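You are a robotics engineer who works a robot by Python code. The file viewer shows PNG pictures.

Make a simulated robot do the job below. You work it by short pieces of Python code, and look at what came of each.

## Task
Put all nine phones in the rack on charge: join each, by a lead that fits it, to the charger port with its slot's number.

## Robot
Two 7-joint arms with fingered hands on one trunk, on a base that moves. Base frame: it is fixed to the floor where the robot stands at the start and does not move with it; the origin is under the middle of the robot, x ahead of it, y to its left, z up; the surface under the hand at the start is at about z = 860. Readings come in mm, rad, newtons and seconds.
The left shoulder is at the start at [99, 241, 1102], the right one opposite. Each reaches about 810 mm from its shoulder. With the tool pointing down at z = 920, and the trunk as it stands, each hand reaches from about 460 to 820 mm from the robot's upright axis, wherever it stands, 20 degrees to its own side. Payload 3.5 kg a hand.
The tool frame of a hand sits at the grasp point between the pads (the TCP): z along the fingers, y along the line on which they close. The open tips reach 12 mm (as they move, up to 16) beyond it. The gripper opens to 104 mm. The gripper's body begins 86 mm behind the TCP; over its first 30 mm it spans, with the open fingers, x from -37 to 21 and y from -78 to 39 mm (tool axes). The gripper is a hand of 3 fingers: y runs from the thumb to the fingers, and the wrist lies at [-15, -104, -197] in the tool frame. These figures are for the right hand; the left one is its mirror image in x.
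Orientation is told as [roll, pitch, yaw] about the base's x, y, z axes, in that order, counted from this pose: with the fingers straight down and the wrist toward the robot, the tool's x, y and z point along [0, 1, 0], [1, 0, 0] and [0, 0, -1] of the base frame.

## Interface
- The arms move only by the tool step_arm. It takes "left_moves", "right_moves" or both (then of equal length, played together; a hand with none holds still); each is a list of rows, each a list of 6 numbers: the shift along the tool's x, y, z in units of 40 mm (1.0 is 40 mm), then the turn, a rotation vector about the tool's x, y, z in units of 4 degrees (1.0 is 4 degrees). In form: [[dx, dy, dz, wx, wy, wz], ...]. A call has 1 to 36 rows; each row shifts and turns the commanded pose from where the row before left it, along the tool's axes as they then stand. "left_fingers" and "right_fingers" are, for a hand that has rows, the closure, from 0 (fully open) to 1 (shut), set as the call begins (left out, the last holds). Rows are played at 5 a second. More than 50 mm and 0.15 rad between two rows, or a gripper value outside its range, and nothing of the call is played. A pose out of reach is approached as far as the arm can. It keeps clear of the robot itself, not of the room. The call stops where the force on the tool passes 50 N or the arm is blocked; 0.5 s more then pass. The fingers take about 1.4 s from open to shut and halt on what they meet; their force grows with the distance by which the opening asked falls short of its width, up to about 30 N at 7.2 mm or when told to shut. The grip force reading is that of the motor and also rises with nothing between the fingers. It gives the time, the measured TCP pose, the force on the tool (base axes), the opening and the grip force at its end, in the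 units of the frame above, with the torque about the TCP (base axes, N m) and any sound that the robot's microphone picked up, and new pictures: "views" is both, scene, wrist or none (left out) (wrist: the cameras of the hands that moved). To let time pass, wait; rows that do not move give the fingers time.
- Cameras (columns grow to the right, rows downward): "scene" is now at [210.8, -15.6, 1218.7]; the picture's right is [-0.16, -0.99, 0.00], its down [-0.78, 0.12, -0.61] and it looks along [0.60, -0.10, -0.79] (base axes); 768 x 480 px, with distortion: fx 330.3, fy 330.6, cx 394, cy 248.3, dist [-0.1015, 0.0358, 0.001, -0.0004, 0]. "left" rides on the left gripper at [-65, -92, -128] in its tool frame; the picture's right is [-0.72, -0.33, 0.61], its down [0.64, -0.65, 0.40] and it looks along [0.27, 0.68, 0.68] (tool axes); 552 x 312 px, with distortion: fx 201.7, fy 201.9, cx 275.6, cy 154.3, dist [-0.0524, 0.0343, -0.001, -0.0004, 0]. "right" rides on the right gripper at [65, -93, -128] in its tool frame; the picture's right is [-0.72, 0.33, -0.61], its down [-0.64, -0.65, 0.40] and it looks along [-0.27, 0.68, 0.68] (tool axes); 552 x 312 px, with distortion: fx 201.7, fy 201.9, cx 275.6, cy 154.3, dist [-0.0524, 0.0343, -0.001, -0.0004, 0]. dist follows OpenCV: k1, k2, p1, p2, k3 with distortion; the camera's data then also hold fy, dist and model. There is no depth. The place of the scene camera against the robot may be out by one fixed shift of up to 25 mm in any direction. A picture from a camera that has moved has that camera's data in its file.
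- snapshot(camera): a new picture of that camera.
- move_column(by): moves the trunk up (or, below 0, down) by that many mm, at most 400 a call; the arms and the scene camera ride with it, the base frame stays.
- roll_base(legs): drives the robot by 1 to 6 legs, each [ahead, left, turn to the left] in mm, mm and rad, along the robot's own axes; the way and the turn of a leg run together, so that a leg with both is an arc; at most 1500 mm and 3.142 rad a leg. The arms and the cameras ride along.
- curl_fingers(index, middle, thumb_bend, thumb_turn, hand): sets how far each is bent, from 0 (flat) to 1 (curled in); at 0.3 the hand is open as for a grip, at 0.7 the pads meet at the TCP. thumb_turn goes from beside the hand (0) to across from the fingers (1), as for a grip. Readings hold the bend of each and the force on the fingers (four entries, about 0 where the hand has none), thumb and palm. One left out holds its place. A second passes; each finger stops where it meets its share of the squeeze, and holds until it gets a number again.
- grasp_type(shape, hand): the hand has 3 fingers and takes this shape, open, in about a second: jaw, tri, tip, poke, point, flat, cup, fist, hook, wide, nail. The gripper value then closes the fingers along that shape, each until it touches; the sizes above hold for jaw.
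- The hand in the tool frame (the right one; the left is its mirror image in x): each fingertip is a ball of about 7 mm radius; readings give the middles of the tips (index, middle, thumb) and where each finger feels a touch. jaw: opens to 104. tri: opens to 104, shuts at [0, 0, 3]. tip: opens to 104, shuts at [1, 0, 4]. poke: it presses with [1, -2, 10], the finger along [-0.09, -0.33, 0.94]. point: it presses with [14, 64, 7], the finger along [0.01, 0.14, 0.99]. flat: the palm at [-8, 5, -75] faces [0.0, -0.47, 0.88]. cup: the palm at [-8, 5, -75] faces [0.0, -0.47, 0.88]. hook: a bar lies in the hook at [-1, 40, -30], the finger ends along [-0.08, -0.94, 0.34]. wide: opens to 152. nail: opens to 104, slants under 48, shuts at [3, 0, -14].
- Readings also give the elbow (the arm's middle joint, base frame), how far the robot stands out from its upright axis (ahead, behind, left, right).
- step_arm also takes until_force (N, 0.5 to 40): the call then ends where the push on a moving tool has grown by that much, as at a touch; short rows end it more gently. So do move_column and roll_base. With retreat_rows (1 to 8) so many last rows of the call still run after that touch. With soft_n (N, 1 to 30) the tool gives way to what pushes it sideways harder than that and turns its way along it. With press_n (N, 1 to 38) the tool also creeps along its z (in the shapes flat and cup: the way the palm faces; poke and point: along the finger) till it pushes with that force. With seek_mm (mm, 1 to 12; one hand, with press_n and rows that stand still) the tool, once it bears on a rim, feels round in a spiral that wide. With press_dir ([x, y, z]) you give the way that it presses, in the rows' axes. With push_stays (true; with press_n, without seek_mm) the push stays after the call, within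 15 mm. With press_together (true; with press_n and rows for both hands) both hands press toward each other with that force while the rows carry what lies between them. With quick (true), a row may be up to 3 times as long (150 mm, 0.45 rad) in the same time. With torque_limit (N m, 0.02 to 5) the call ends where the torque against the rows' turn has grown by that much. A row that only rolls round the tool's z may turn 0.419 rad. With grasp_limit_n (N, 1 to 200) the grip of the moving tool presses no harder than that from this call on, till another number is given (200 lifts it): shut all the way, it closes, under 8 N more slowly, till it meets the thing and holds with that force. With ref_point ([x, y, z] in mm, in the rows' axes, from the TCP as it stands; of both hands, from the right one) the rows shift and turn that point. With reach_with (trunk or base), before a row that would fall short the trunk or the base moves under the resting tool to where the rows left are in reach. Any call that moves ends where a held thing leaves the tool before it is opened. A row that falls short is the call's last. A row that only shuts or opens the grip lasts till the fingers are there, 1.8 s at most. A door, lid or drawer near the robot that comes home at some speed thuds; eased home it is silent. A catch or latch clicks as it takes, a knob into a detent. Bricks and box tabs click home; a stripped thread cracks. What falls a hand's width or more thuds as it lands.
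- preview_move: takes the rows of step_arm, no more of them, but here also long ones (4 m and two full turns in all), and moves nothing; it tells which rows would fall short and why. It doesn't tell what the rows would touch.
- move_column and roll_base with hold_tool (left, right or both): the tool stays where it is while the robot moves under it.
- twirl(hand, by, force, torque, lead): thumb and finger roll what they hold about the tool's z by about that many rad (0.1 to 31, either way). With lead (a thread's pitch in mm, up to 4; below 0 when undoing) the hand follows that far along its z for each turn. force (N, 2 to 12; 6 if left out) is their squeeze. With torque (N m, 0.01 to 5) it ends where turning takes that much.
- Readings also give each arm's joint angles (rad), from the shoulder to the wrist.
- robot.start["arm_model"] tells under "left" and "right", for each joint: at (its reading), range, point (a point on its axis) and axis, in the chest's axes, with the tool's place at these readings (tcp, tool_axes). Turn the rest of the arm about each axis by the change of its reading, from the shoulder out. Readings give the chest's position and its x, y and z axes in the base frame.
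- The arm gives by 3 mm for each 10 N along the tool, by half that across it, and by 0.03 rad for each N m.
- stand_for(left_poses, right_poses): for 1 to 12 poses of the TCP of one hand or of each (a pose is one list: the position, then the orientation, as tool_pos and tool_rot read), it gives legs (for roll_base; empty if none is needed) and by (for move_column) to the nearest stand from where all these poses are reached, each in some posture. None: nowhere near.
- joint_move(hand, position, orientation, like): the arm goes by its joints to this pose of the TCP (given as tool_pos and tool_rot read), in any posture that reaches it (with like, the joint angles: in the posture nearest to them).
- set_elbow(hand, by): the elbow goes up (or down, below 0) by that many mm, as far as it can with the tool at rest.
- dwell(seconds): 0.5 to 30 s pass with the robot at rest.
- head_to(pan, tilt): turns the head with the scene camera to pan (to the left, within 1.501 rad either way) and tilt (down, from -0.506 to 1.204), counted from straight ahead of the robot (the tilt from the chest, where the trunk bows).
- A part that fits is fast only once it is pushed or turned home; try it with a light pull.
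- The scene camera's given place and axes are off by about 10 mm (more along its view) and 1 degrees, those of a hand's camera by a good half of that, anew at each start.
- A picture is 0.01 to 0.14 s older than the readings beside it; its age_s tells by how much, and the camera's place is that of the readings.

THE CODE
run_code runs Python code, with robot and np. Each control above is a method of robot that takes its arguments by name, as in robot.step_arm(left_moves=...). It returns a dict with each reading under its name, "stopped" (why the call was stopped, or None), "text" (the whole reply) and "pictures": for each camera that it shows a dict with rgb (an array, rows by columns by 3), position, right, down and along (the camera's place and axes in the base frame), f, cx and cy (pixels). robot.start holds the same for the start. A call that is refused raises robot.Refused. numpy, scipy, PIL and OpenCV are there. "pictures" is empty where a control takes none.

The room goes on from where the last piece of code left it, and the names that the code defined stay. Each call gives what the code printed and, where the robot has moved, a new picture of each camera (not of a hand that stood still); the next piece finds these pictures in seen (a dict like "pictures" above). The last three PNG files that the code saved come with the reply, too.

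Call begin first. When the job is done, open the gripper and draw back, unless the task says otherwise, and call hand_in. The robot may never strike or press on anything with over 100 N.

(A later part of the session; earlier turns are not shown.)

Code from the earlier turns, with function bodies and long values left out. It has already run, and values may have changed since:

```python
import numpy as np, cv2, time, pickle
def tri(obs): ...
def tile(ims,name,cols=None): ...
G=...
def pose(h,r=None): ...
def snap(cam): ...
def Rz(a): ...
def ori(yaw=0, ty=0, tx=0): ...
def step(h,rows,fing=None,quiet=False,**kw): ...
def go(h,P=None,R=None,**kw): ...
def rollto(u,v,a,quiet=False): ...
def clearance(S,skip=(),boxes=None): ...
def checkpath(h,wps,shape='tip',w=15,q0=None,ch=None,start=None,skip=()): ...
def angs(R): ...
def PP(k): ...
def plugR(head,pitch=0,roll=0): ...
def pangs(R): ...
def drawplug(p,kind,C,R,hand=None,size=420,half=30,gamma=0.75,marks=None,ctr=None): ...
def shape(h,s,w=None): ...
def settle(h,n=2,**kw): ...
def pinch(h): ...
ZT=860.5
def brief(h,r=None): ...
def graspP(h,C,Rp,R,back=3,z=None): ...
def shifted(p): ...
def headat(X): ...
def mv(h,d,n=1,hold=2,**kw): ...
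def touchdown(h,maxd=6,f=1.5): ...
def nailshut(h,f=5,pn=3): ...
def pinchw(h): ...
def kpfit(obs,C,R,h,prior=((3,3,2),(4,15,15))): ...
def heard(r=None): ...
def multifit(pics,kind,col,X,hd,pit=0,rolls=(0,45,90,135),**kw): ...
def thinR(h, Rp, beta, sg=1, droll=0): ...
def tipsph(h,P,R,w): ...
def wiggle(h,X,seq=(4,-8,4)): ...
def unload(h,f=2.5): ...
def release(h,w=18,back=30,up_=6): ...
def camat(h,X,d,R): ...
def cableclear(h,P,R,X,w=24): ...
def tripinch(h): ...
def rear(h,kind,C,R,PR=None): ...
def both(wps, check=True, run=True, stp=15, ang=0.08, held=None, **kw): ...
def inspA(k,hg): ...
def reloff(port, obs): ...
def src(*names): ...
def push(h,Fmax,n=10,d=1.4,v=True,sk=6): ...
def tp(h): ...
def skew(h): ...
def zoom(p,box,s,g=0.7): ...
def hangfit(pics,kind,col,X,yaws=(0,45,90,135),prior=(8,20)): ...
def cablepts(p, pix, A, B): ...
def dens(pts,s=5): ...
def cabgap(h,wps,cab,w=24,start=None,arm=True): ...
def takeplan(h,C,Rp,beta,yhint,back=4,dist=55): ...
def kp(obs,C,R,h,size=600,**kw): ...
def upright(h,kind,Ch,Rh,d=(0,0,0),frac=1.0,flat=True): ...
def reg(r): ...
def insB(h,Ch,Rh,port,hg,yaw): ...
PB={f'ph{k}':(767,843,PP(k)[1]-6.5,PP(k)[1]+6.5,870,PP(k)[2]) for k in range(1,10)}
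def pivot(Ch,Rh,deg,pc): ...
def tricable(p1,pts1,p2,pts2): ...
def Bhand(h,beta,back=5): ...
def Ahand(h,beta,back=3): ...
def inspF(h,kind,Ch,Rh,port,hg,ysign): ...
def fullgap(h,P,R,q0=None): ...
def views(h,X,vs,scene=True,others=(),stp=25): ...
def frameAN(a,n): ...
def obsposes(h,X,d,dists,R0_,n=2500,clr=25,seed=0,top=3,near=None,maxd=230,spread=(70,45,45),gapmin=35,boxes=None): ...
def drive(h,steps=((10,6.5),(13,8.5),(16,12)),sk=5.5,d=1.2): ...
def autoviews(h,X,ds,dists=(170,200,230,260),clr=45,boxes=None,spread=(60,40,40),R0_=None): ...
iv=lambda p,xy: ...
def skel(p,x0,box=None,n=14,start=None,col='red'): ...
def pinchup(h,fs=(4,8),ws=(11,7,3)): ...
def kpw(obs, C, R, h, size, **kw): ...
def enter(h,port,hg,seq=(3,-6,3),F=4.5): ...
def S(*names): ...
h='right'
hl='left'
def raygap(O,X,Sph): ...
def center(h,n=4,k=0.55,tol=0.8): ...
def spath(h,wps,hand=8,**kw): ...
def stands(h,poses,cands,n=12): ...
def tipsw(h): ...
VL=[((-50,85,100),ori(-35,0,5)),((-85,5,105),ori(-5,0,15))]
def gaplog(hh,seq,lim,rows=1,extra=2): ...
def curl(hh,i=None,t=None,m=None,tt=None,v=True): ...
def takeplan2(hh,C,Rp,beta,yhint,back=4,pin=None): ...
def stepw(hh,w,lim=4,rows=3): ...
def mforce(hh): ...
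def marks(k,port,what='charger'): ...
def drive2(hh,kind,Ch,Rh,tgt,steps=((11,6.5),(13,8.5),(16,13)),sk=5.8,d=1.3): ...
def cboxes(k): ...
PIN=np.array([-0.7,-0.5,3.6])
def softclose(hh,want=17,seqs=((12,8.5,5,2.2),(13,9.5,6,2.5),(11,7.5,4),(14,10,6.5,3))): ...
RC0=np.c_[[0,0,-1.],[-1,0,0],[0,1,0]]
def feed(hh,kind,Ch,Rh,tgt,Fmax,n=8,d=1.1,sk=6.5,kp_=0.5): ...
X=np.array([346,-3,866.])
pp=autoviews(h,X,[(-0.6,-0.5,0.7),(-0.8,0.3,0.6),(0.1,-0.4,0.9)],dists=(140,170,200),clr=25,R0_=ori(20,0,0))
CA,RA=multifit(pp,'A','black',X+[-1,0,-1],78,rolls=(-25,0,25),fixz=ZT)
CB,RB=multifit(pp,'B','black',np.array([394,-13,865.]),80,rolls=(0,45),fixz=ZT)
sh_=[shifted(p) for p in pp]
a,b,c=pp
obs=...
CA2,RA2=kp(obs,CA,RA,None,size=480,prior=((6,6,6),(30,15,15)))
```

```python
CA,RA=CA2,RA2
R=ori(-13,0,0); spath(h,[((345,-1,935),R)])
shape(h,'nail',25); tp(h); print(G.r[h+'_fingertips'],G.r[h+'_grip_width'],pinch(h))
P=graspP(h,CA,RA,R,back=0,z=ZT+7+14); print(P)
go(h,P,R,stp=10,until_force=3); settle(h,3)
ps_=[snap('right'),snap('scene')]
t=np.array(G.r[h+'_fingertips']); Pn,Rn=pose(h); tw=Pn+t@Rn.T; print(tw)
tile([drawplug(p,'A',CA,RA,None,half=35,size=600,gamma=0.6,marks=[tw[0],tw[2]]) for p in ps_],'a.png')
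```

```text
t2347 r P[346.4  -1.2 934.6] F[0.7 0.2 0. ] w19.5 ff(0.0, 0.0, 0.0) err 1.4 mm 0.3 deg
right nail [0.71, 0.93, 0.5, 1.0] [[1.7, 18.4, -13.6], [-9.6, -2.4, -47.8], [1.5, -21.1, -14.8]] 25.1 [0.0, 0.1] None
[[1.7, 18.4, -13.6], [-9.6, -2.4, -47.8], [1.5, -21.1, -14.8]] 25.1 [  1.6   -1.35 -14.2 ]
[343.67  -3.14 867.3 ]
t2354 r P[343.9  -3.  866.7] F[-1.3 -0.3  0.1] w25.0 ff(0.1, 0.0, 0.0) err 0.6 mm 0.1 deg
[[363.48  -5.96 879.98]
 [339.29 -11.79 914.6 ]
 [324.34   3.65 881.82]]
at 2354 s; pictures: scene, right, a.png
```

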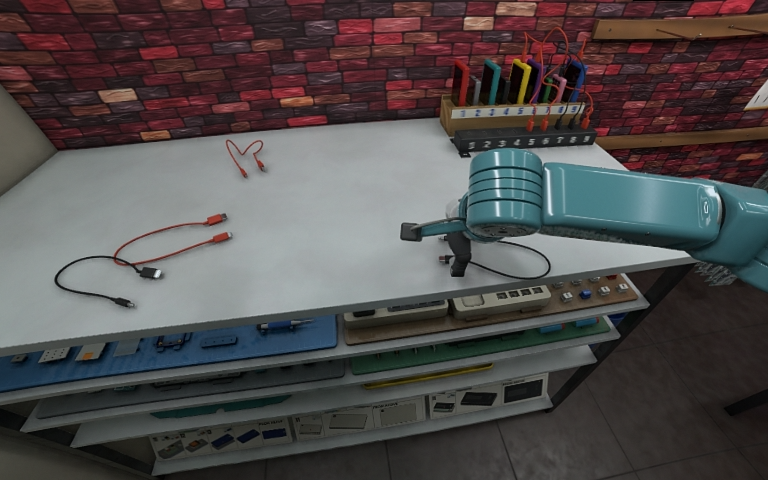

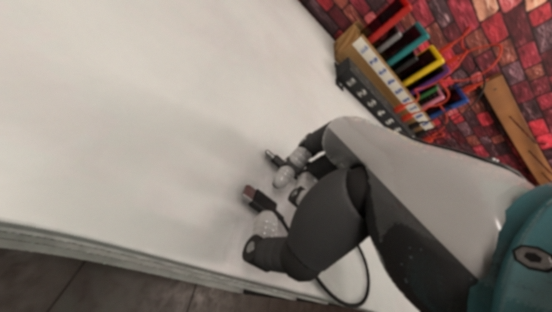

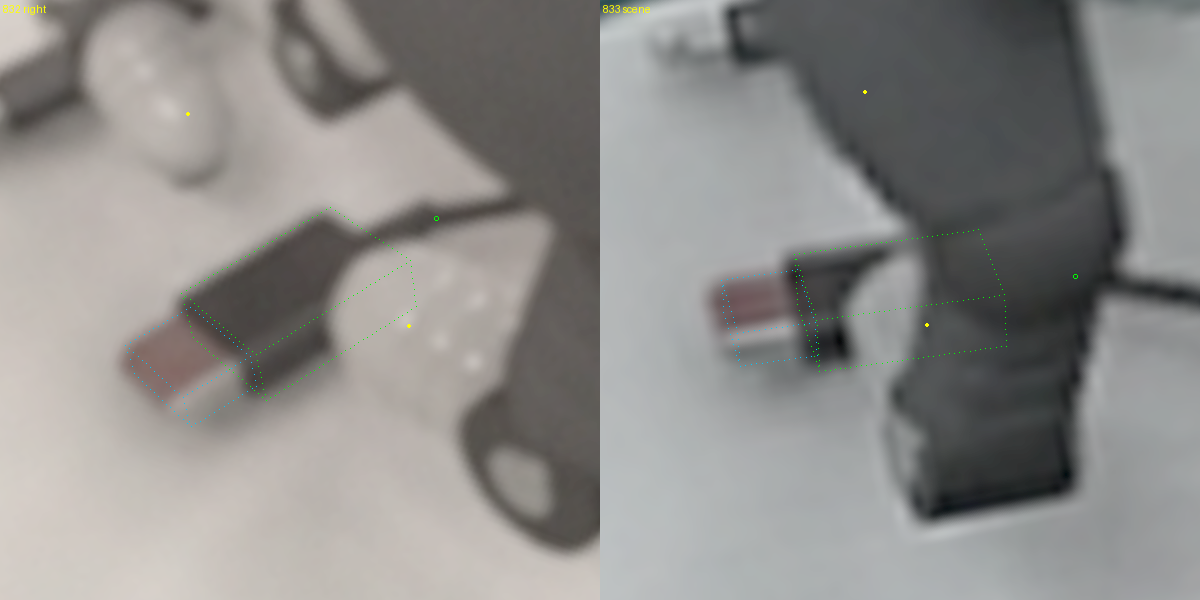

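```python
mv(h,(-1,0.5,-8),hold=2,until_force=3); print(brief(h))
touchdown(h,maxd=7)
nailshut(h)
for i in range(3): mv(h,(0,0,7),hold=1)
settle(h,2); print(brief(h)); tp(h)
ps_=[snap('right'),snap('scene')]
tile([drawplug(p,None,CA+[0,0,18],RA,None,half=45,size=600,gamma=0.6) for p in ps_],'a.png')
```

```text
t2355 r P[341.3   0.  859.6] F[-0.3  0.  -0.5] w25.0 ff(0.1, 0.0, 0.1)
down t2361 r P[344.1  -1.7 853.8] F[ 0.3 -0.6  2.8] w25.4 ff(2.5, 0.1, 0.0) [[6.2, 16.6, -7.3], None, None]
press t2362 r P[344.5  -1.8 853.9] F[ 0.6 -1.2  5. ] w25.3 ff(4.1, 0.0, 0.0) [[5.6, 14.4, -7.2], None, None]
shut t2364 r P[343.9  -1.8 853.4] F[-0.1 -0.   3.7] w12.4 ff(7.4, 0.0, 4.8) [[2.8, 10.3, -10.8], None, [2.4, -9.5, -14.8]] [[2.2, 12.8, -13.6], [-7.4, -2.7, -54.1], [2.7, -14.0, -14.8]]
t2366 r P[342.1  -2.4 872.4] F[-0.4  0.4 -0.2] w12.6 ff(4.5, 0.1, 4.6)
right nail [0.74, 1.0, 0.5, 1.0] [[2.2, 12.8, -13.6], [-8.3, -2.1, -56.6], [2.7, -14.0, -14.8]] 12.6 [4.5, 4.6] [[2.5, 8.3, -13.8], None, [2.3, -8.8, -15.4]]
at 2366 s; pictures: scene, right, a.png
```

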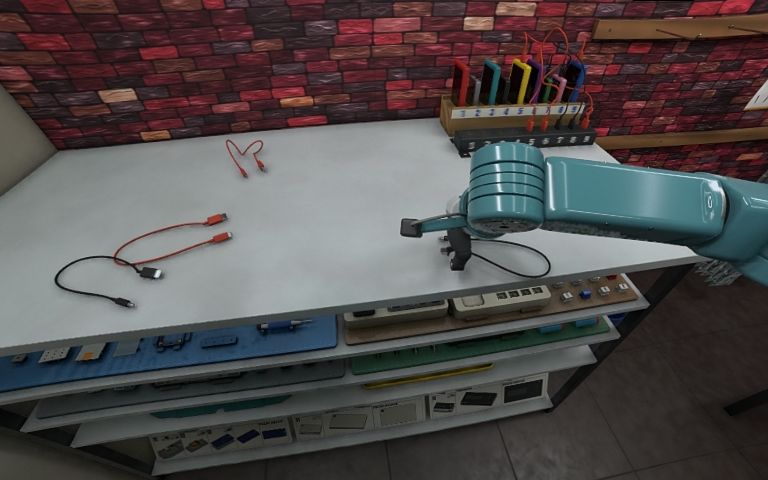

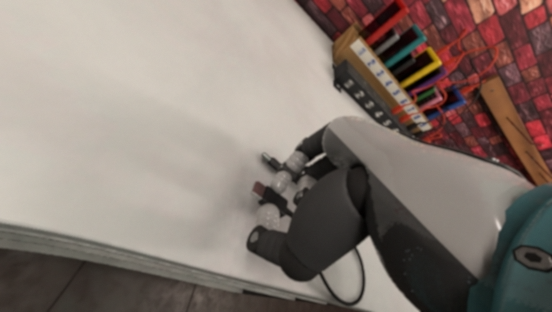

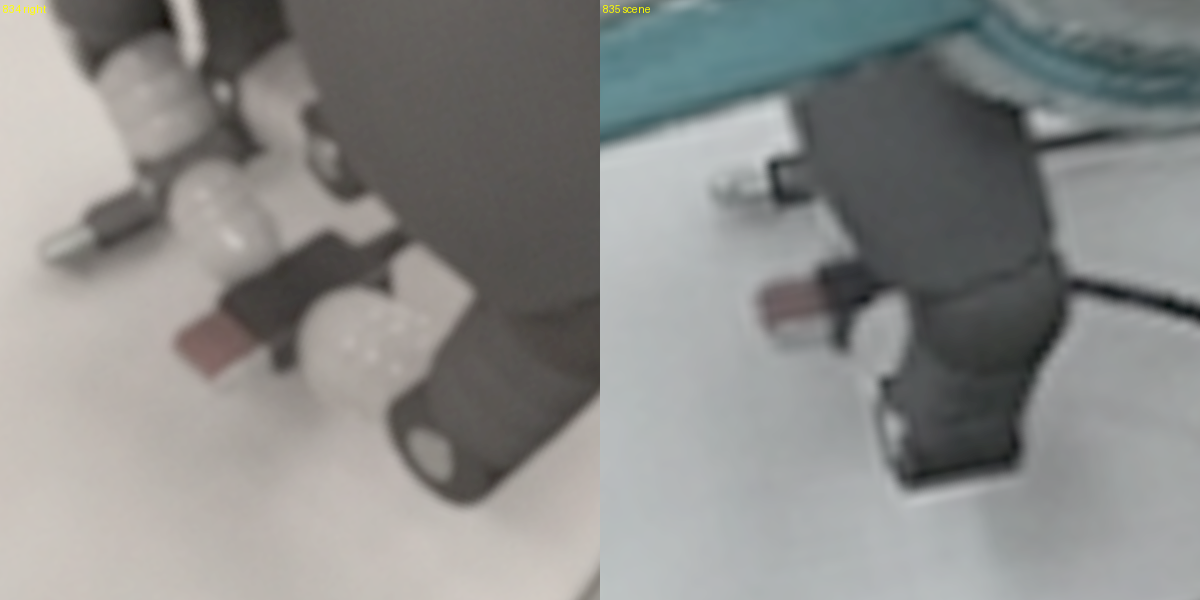

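```python
step(h,[[0]*6]*3,fing=1.0,grasp_limit_n=7,quiet=True); tp(h)
wps=[((375,0,930),None),((400,20,1060),ori(-5,0,0)),((400,60,1200),ori(10,0,0)),((400,90,1255),ori(20,0,-10))]
print(checkpath(h,wps))
spath(h,wps,hand=-20,stp=14); tp(h)
rollto(-110,157,0); headat((480,60,1050)); reg(robot.dwell(seconds=4)); p=snap('scene'); print(pose(h)[0])
```

```text
right nail [0.74, 1.0, 0.5, 1.0] [[3.9, 12.2, -14.4], [-7.9, -2.4, -57.8], [3.3, -15.0, -15.0]] 10.7 [6.5, 6.3] [[3.0, 6.8, -12.7], None, [3.7, -8.6, -13.6]]
{'hand': (31.1, 'table', 28), 'arm': (187.5, 'table', 11), 'err': np.float64(0.0), 'jump': np.float64(0.09), 'q': array([ 2.22,  0.33, -1.06,  1.27,  1.29, -1.64,  0.59])}
t2373 r P[ 398.8   89.7 1254.6] F[-0.1  0.3 -0.4] w10.6 ff(6.7, 0.1, 6.6) err 1.3 mm 0.2 deg
right nail [0.74, 1.0, 0.5, 1.0] [[3.9, 12.2, -14.4], [-7.9, -2.4, -57.8], [3.3, -15.0, -15.0]] 10.6 [6.7, 6.6] [[1.9, 7.1, -12.1], None, [2.9, -8.8, -13.4]]
base [-115.02  160.4     0.01] None
[ 476.99   79.47 1254.6 ]
at 2382 s; pictures: scene, right, left
```

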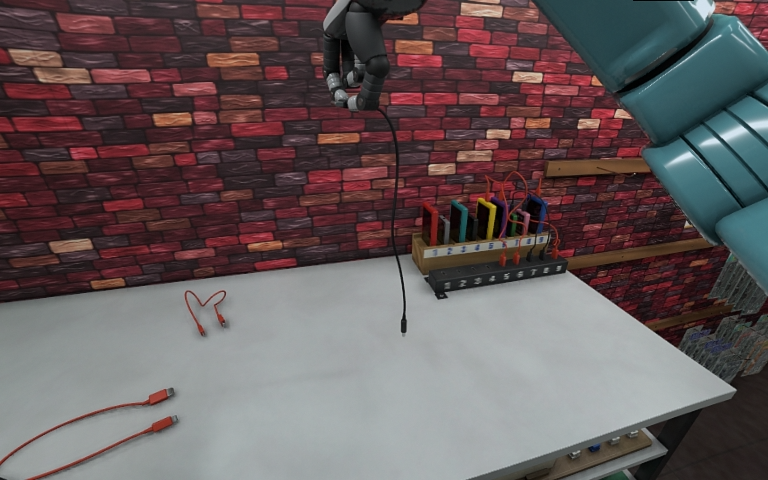

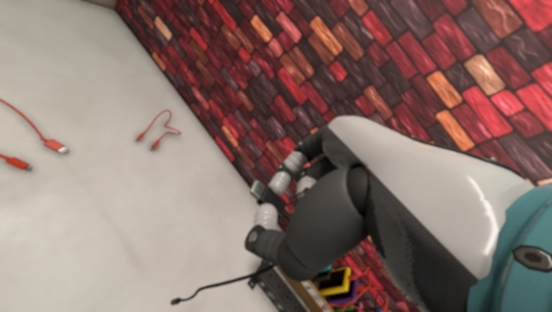

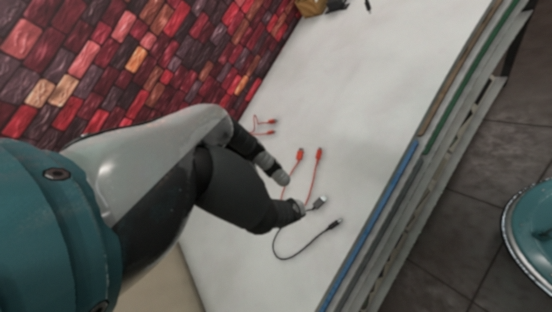

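```python
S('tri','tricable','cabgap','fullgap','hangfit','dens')
pr=snap('right'); p=snap('scene')
X=tri([(p,(404,325)),(pr,(176,301))]); print(X)
print(brief(hl),angs(pose(hl)[1]))
```

```text
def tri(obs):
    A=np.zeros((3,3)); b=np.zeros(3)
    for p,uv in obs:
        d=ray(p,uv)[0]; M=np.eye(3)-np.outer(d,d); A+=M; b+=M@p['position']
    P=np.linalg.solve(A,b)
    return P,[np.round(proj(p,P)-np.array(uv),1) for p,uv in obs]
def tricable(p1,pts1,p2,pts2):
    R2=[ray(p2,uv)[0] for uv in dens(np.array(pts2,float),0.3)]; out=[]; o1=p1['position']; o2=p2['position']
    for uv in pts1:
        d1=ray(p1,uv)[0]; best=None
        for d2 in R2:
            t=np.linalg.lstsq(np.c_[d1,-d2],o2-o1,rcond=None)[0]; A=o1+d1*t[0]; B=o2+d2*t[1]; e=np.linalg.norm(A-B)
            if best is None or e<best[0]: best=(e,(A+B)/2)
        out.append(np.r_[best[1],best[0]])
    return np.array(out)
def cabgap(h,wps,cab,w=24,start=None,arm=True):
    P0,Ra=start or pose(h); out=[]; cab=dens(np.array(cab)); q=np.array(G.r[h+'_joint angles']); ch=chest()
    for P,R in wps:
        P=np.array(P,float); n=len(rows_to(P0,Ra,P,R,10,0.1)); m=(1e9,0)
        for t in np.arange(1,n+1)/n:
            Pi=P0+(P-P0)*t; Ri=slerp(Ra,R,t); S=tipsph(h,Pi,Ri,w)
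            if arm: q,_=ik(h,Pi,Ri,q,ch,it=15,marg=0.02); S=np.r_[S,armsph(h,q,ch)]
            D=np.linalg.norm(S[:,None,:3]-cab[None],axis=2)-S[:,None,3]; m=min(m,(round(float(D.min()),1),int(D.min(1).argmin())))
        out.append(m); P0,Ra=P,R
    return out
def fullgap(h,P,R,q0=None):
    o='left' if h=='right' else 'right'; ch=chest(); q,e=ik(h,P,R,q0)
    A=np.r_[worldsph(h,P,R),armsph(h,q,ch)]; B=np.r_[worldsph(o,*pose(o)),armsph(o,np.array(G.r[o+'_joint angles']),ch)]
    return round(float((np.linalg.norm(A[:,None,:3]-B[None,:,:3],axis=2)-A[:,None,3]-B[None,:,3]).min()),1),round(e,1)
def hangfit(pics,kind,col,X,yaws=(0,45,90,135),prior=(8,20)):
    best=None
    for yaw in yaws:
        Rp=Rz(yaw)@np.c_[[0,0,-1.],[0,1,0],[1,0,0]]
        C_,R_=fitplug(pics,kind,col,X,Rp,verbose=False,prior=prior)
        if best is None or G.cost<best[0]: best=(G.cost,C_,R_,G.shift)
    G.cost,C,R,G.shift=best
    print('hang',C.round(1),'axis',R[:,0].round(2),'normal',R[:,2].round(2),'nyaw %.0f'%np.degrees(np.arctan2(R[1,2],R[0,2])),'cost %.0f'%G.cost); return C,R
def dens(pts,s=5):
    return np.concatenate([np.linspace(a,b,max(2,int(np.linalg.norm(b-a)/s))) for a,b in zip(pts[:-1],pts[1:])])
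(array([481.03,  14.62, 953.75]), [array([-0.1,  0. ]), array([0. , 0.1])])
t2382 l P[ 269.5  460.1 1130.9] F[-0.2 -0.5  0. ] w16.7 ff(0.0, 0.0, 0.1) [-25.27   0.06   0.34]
at 2382 s; pictures: none, as the robot has not moved
```

```python
P,R=pose(h); spath(h,[(P+[0,110,22],R)],stp=10)
headat((480,130,1030))
spath(hl,[((430,330,1050),ori(-30,0,0))]); shape(hl,'tip',22)
reg(robot.dwell(seconds=6))
X=X[0]+[0,110,22] if isinstance(X,tuple) else X
pr=snap('right'); p=snap('scene'); pl=snap('left')
tile([drawplug(q,None,X,RC0,None,half=60,size=500,gamma=0.6,marks=[X]) for q in (p,pr,pl)],'a.png')
```

```text
t2384 r P[ 478.3  190.5 1276.2] F[-0.1 -0.2 -0.3] w10.5 ff(6.7, 0.0, 6.7) err 1.7 mm 0.1 deg
t2388 l P[ 430.8  330.8 1048.9] F[-0.5 -0.2 -0.1] w16.7 ff(0.0, 0.0, 0.0) err 1.6 mm 0.2 deg
at 2395 s; pictures: scene, right, left, a.png
```

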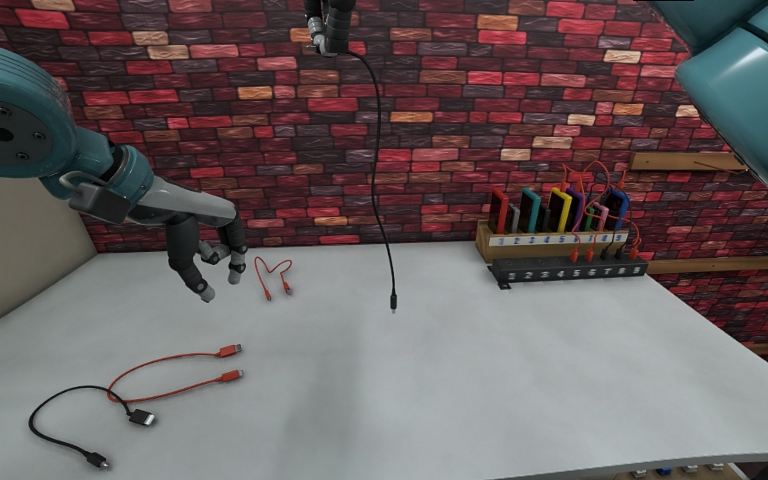

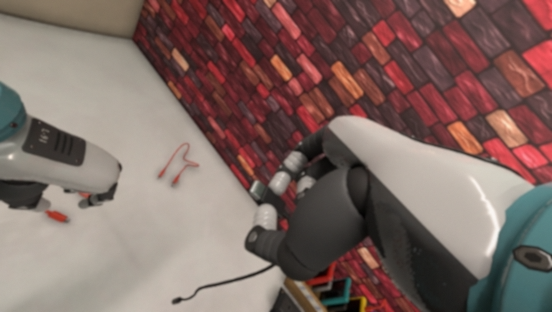

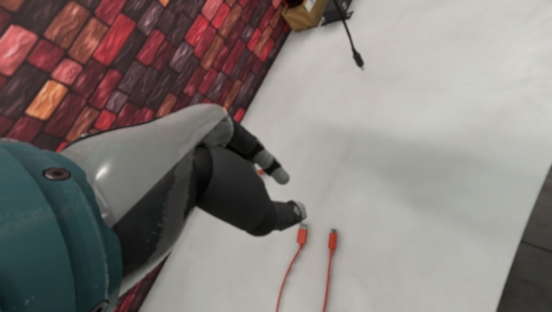

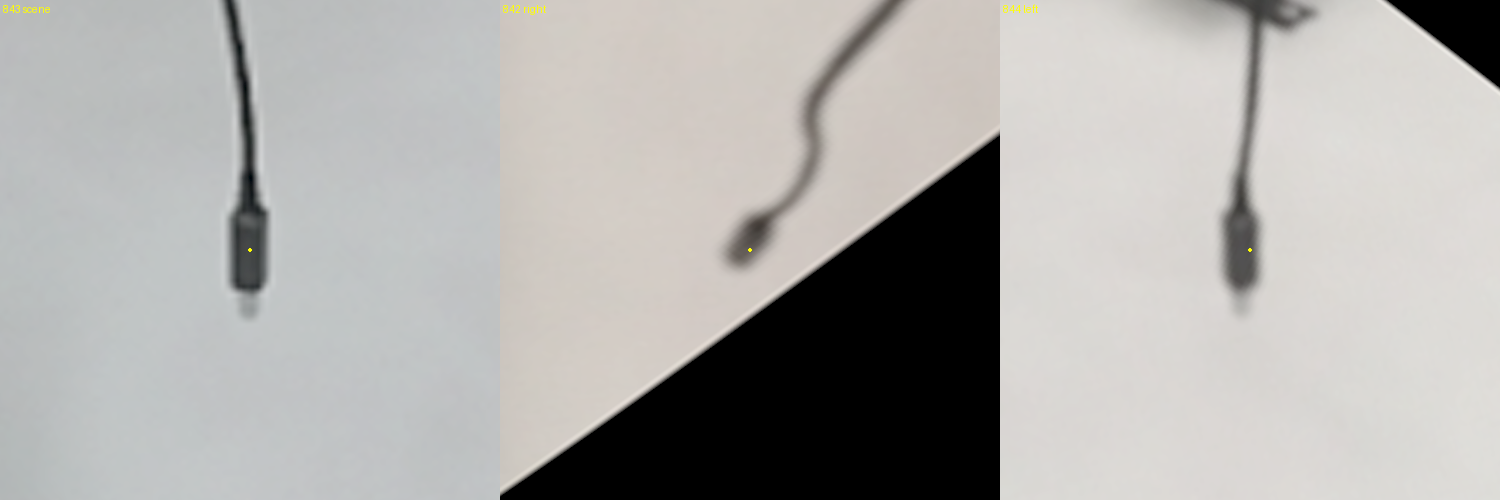

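```python
X=X+[1,1,0]
pp=views(hl,X,VL)
tile([drawplug(q,None,X,RC0,None,half=25,size=500,gamma=0.45,marks=[X]) for q in pp],'a.png')
tile([zoom(pp[0],(0,0,552,312),1.6),zoom(pp[2],(0,0,552,312),1.6)],'b.png')
```

```text
view [535. 216. 931.] cable 79.8 gap (117.1, np.float64(0.0)) (68.2, 'table', 28) 0.0 True
view [457. 189. 924.] cable 37.4 gap (98.1, np.float64(0.1)) (57.2, 'table', 28) 0.1 True
at 2401 s; pictures: scene, left, a.png, b.png
```

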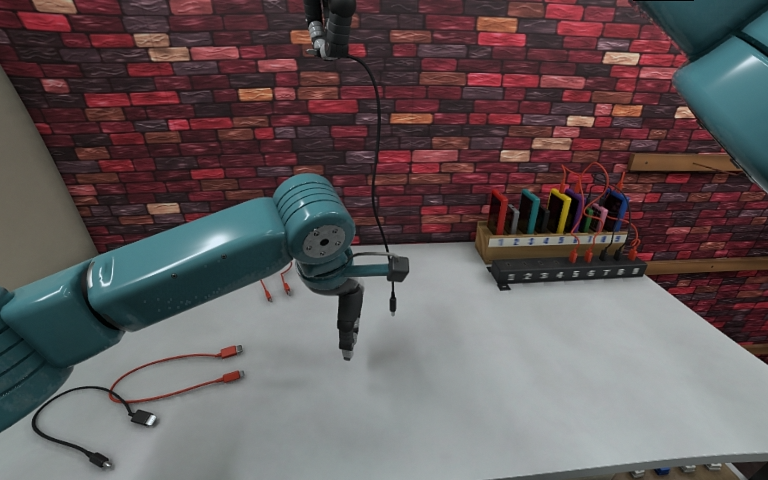

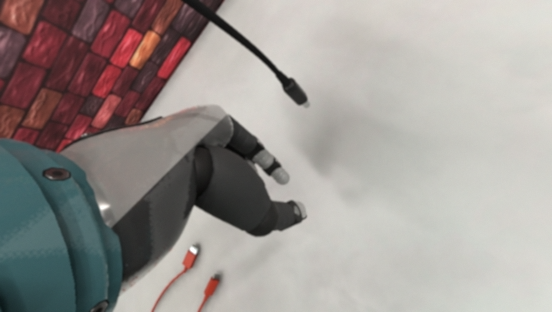

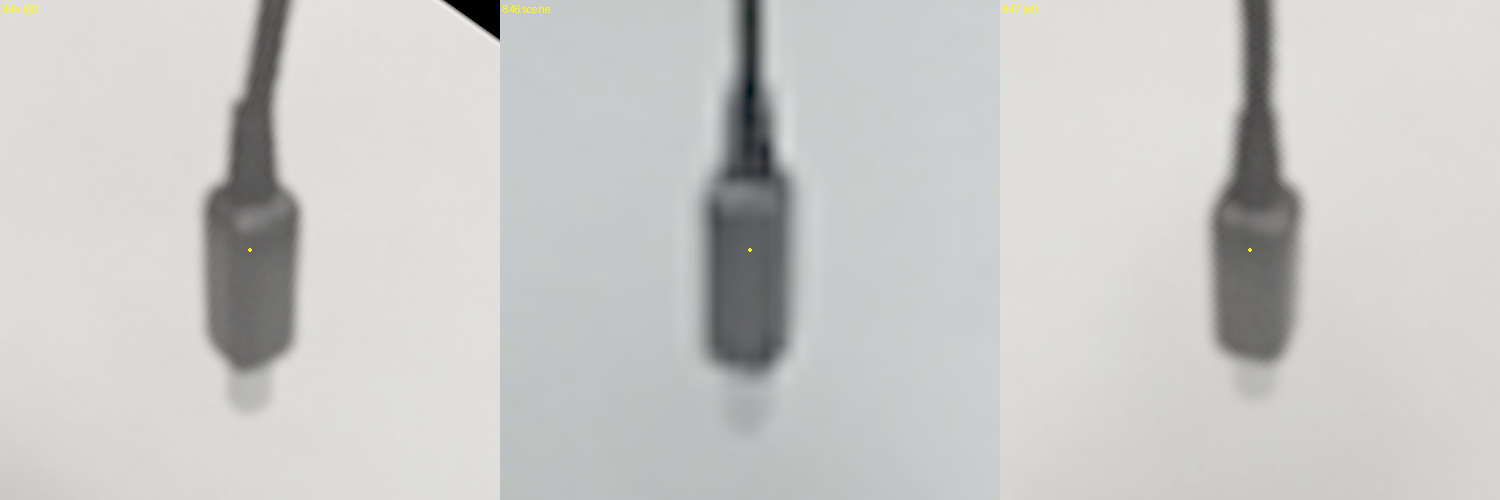

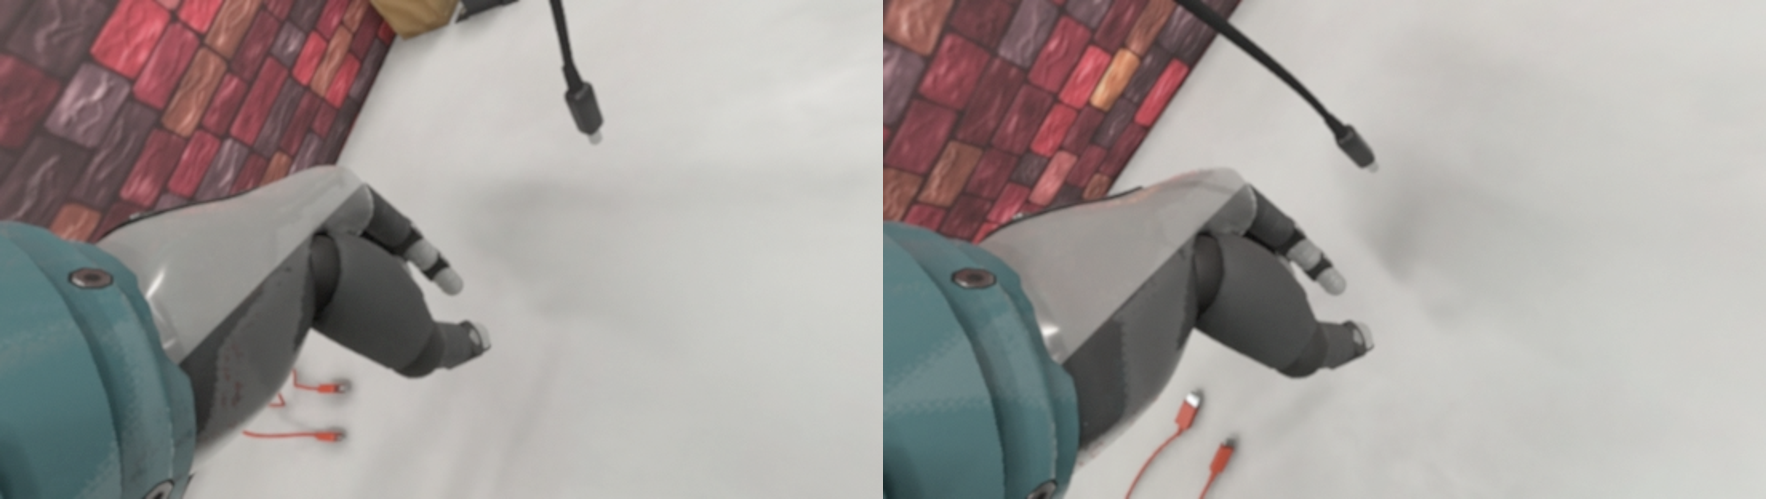

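```python
a,b,c=pp
Rp=frameAN([0,0,-1.],Rz(-22)@[1.,0,0])
obs=[(a,(248,405),(20,0,0)),(a,(254,197),(-11,0,0)),(a,(252,103),(-23,0,0)),(b,(745,428),(20,0,0)),(b,(750,180),(-11,0,0)),(c,(1254,390),(20,0,0)),(c,(1257,200),(-11,0,0)),(c,(1257,108),(-23,0,0))]
CB,RB=kp(obs,X,Rp,None,size=500,prior=((5,5,5),(1,15,15)))
cab=tricable(b,[(393,291),(392,268),(385,240),(376,215),(373,198),(376,160),(379,120)],pr,[(183,300),(190,298),(197,289),(210,285),(226,282),(240,279),(256,274),(270,267)]); print(cab.round(1))
Pg,Rg,ap=takeplan2(hl,CB,RB,-26,(1,0,0),4.5,PIN); print(Pg,angs(Rg),ap)
print(cabgap(hl,[(Pg-ap*55,Rg),(Pg,Rg)],cab[1:,:3]),checkpath(hl,[(Pg-ap*55,Rg),(Pg,Rg)]),fullgap(hl,Pg,Rg))
tile([drawplug(q,'B',CB,RB,None,half=25,size=500,gamma=0.45) for q in pp],'a.png')
```

```text
kp change [ 3.1 -0.1 -0.4  0.   0.7  0.5] rms 0.16 C [481.7 125.7 972.6] a [-0.008, 0.014, -1.0]
[[ 484.5  123.   994.3    4. ]
 [ 477.2  126.8 1036.3    0.1]
 [ 479.6  135.5 1077.     0. ]
 [ 463.2  146.4 1118.5    0. ]
 [ 458.7  149.3 1141.1    0. ]
 [ 462.3  144.9 1183.1    0. ]
 [ 467.   140.8 1224.1    0.1]]
[483.02 127.45 980.06] [-21.65 -25.45   0.81] [-0.4  -0.92  0.  ]
[(38.2, 12), (15.9, 8)] {'hand': (72.1, 'table', 28), 'arm': (150.4, 'table', 6), 'err': np.float64(0.1), 'jump': np.float64(0.12), 'q': array([ 1.6 ,  0.34, -1.13,  1.5 ,  1.23, -1.19,  0.85])} (100.2, np.float64(0.2))
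at 2401 s; pictures: a.png
```

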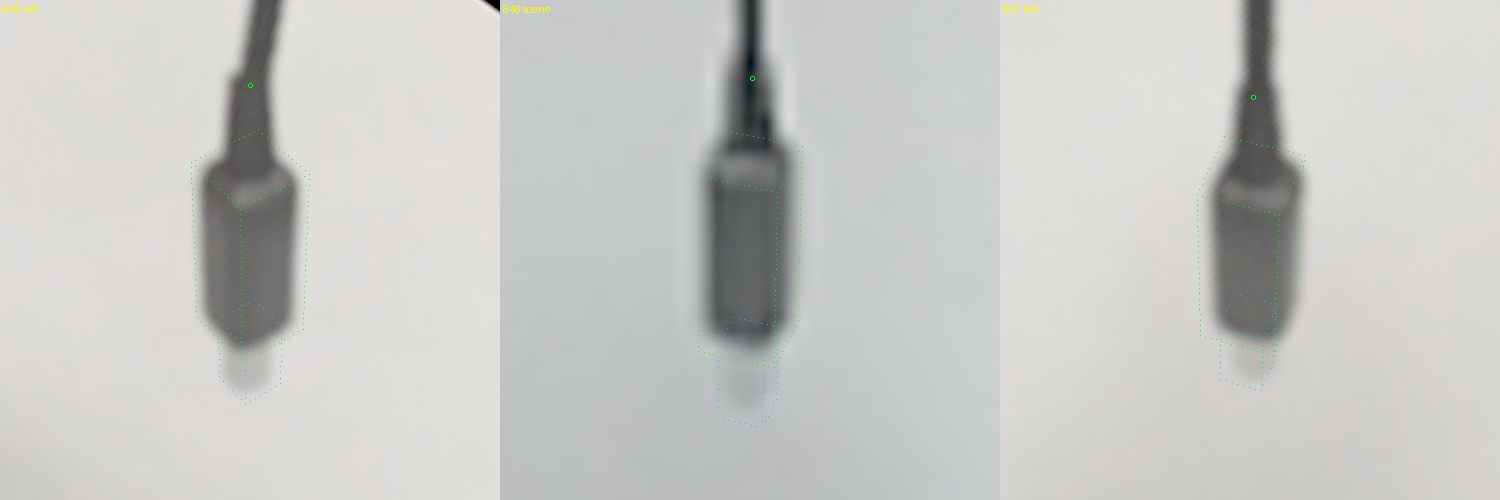

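```python
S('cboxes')
for be in (-20,-26,-30):
    Pg_,Rg_,_=takeplan2(hl,CB,RB,be,(1,0,0),4.5,PIN); Ch=Rg_.T@(CB-Pg_); Rh=Rg_.T@RB
    for yaw in (3,-10):
        Pi,Ri=insB(hl,Ch,Rh,PP(4),-9.5,yaw)
        bx={k:v for k,v in cboxes(5).items()}
        Sp=tipsph(hl,Pi,Ri,7)
        print(be,yaw,[(n,clearance(Sp,boxes={n:b})[0::2]) for n,b in bx.items() if clearance(Sp,boxes={n:b})[0]<25])
spath(hl,[(Pg-ap*60,Rg)],stp=15); go(hl,Pg-ap*20,Rg,stp=8); settle(hl,3)
ps_=[snap('left'),snap('scene')]
tile([drawplug(q,'B',CB,RB,None,half=35,size=600,gamma=0.5) for q in ps_],'a.png')
```

```text
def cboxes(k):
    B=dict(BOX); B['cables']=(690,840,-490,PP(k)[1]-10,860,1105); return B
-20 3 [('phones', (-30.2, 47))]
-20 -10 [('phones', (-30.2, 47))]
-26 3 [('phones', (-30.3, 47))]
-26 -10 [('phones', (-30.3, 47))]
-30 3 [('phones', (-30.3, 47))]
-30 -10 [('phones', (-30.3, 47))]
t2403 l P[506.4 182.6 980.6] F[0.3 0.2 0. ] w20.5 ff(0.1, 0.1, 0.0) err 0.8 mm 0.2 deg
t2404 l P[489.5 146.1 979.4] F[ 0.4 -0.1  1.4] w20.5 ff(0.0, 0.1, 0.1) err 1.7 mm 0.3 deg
at 2405 s; pictures: scene, left, a.png
```

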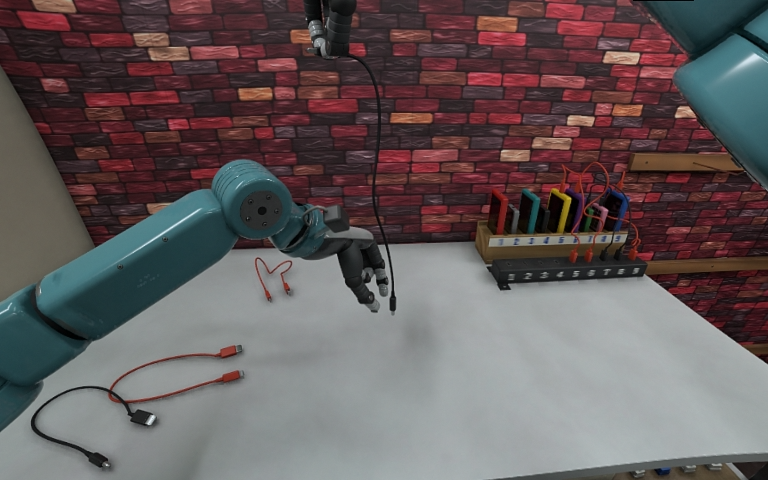

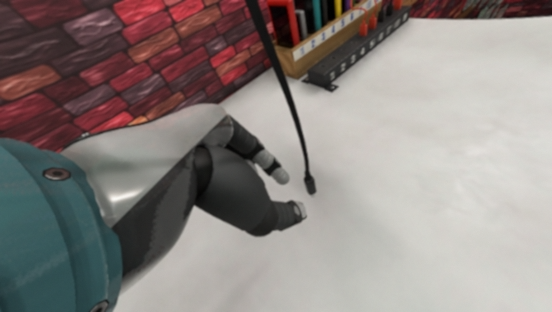

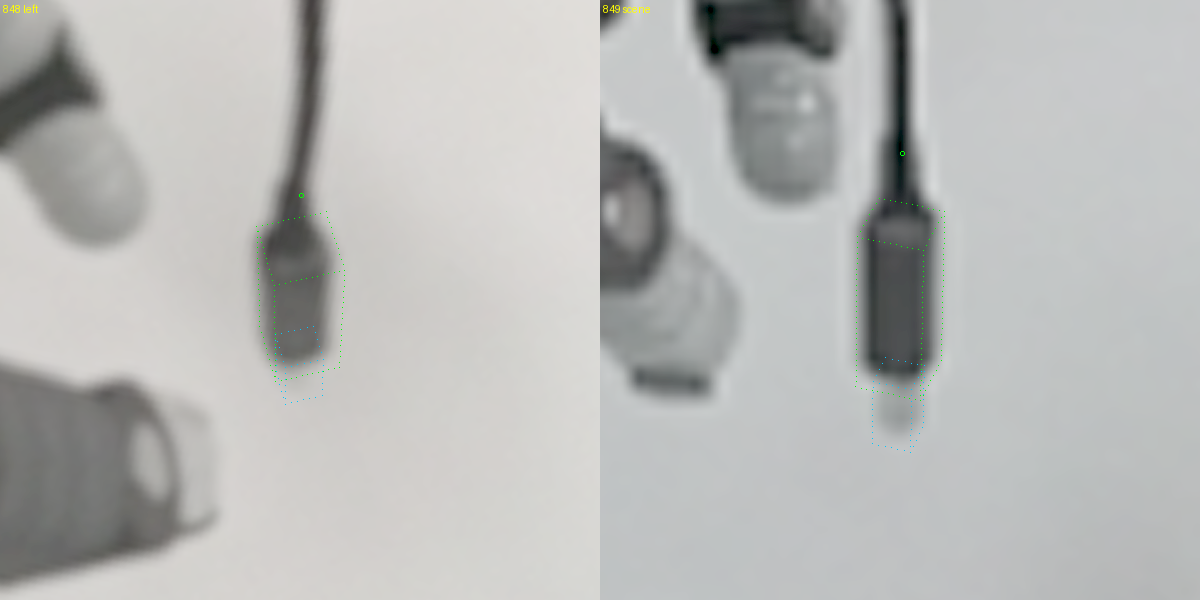

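```python
print(PB)
for be in (-20,-26,-30):
    Pg_,Rg_,_=takeplan2(hl,CB,RB,be,(1,0,0),4.5,PIN); Ch=Rg_.T@(CB-Pg_); Rh=Rg_.T@RB
    Pi,Ri=insB(hl,Ch,Rh,PP(4),-9.5,3); Sp=tipsph(hl,Pi,Ri,7)
    print(be,[(n,clearance(Sp,boxes={n:b})[0::2]) for n,b in PB.items() if clearance(Sp,boxes={n:b})[0]<25])
go(hl,Pg,Rg,stp=5); settle(hl,3); e=Pg-pose(hl)[0]
if np.linalg.norm(e)>0.8: mv(hl,e,hold=3)
print(brief(hl),Pg)
ps_=[snap('left'),snap('scene')]
t=np.array(G.r[hl+'_fingertips']); Pn,Rn=pose(hl); tw=Pn+t@Rn.T; print(t)
tile([drawplug(q,'B',CB,RB,None,half=30,size=600,gamma=0.5,marks=[tw[0],tw[2],Pn+Rn@PIN]) for q in ps_],'a.png')
```

```text
{'ph1': (767, 843, np.float64(-150.5), np.float64(-137.5), 870, np.float64(1024.0)), 'ph2': (767, 843, np.float64(-188.5), np.float64(-175.5), 870, np.float64(989.0)), 'ph3': (767, 843, np.float64(-226.5), np.float64(-213.5), 870, np.float64(1024.0)), 'ph4': (767, 843, np.float64(-264.5), np.float64(-251.5), 870, np.float64(989.0)), 'ph5': (767, 843, np.float64(-302.5), np.float64(-289.5), 870, np.float64(1024.0)), 'ph6': (767, 843, np.float64(-340.5), np.float64(-327.5), 870, np.float64(1024.0)), 'ph7': (767, 843, np.float64(-378.5), np.float64(-365.5), 870, np.float64(989.0)), 'ph8': (767, 843, np.float64(-416.5), np.float64(-403.5), 870, np.float64(989.0)), 'ph9': (767, 843, np.float64(-454.5), np.float64(-441.5), 870, np.float64(1024.0))}
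-20 [('ph3', (7.7, 40)), ('ph4', (6.8, 47)), ('ph5', (22.8, 47))]
-26 [('ph3', (4.3, 40)), ('ph4', (6.7, 47)), ('ph5', (22.9, 47))]
-30 [('ph3', (2.2, 40)), ('ph4', (6.7, 47)), ('ph5', (22.9, 47))]
t2406 l P[483.5 125.2 981.1] F[-0.4 -0.3  0.3] w20.5 ff(0.0, 0.0, 0.0) err 2.5 mm 0.6 deg
t2408 l P[483.5 130.5 981.1] F[ 0.1 -0.1 -0.2] w20.5 ff(0.1, 0.1, 0.0) [483.02 127.45 980.06]
[[  0.1  17.3   4.1]
 [  9.6  -4.4 -47.6]
 [  0.  -19.2   2.3]]
at 2408 s; pictures: scene, left, a.png
```

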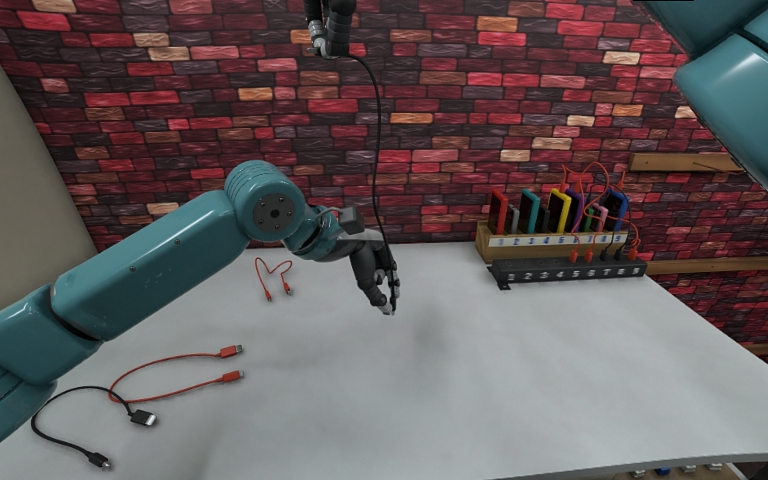

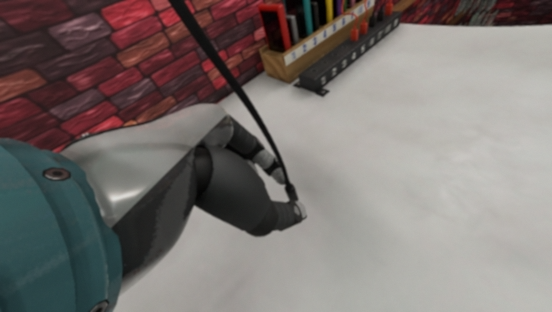

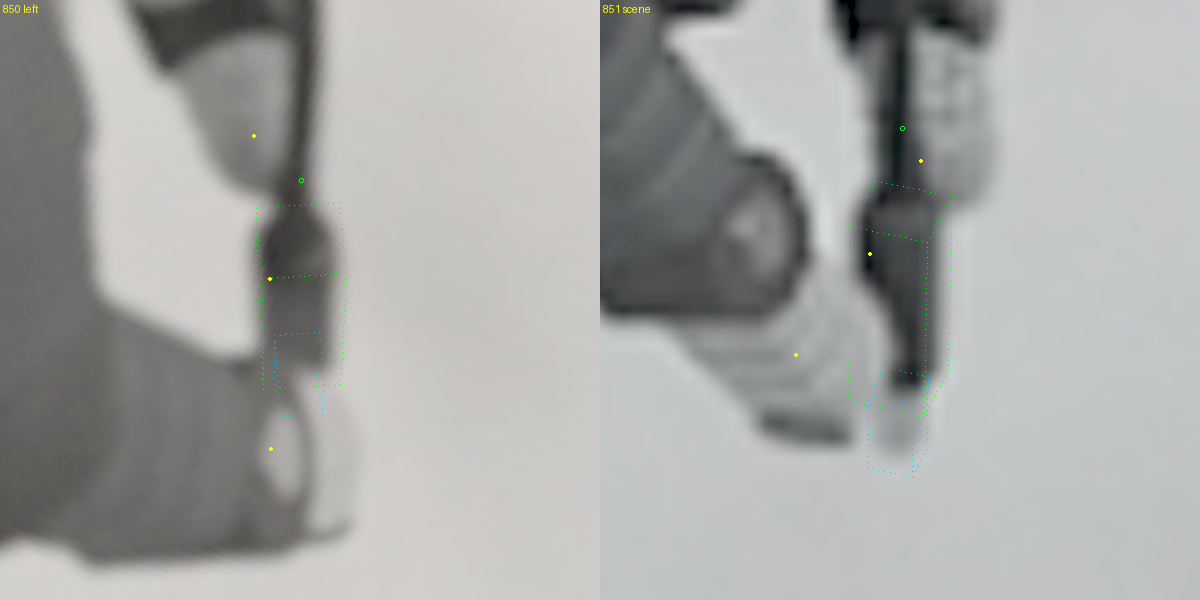

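```python
def servo(hh,Pt,tol=0.8,n=6,k=0.5):
    for i in range(n):
        e=Pt-pose(hh)[0]
        if np.linalg.norm(e)<tol: break
        mv(hh,k*e,hold=3)
    print('servo',i,(pose(hh)[0]-Pt).round(1))
servo(hl,Pg+[0,0.5,0.7])
ps_=[snap('left'),snap('scene')]
t=np.array(G.r[hl+'_fingertips']); Pn,Rn=pose(hl); tw=Pn+t@Rn.T
tile([drawplug(q,'B',CB,RB,None,half=30,size=600,gamma=0.5,marks=[tw[0],tw[2],Pn+Rn@PIN]) for q in ps_],'a.png')
```

```text
servo 1 [-0.4  0.2 -0.4]
at 2409 s; pictures: scene, a.png
```

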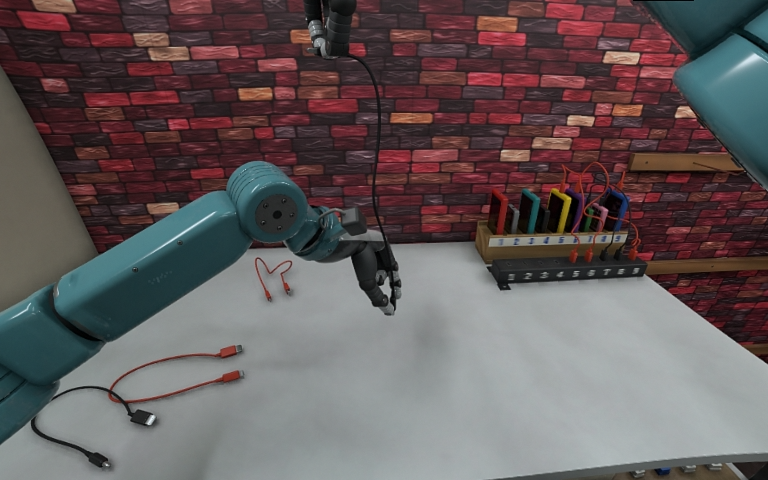

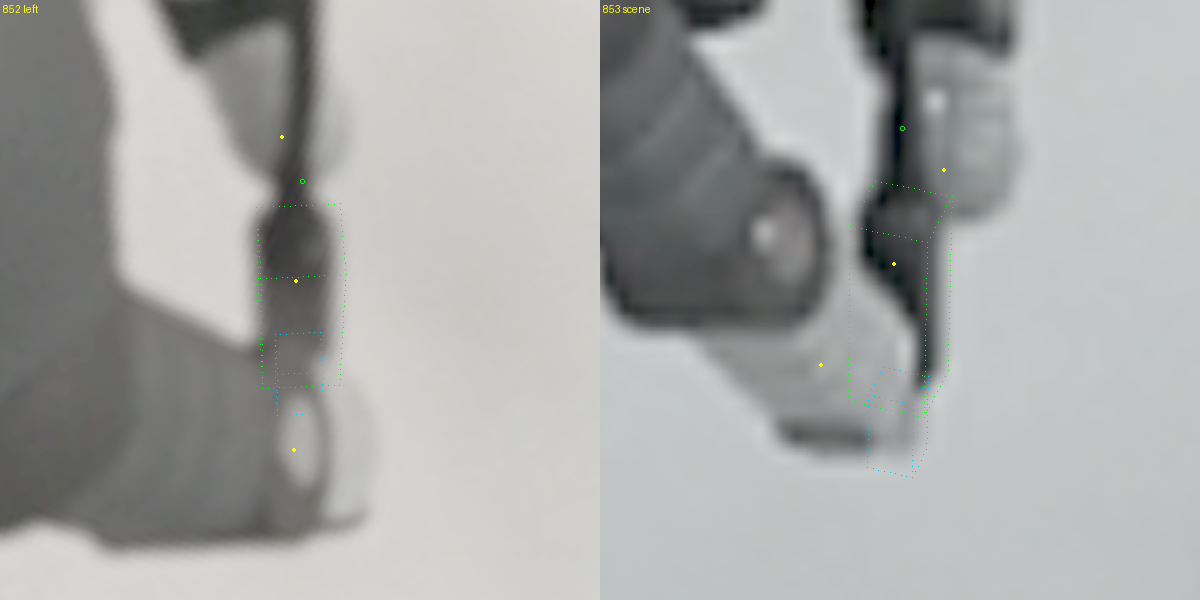

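```python
step(hl,[[0]*6]*3,fing=1-14/103.,grasp_limit_n=4,quiet=True)
ok=softclose(hl,seqs=((9,5.5,2.2),(10,6.5,3)))
print(ok)
ps_=[snap('left'),snap('scene')]
tile([drawplug(q,'B',CB,RB,None,half=30,size=600,gamma=0.5) for q in ps_],'a.png')
```

```text
w 9 gap 22.2 [-1.2 10.4  4.1] [ -0.2 -11.8   2.8] 10.0 [0.1, 0.0] None
w 5.5 gap 19.8 [-1.7  9.8  3.7] [ -0.4 -10.    3.1] 7.7 [0.0, 0.0] None
w 2.2 gap 12.7 [-1.5  6.2  2.6] [ 0.1 -6.5  1.7] 7.7 [0.0, 0.0] None
retry
w 10 gap 25.4 [-0.9 11.7  4.4] [  0.1 -13.7   3.7] 9.6 [0.0, 0.0] None
w 6.5 gap 21.3 [-1.1 10.   5.1] [ -0.1 -11.3   2.8] 4.5 [0.0, 0.0] None
w 3 gap 17.6 [-0.6  8.   4.4] [-0.6 -9.6  2.9] 0.4 [0.0, 0.0] None
False
at 2426 s; pictures: scene, left, a.png
```

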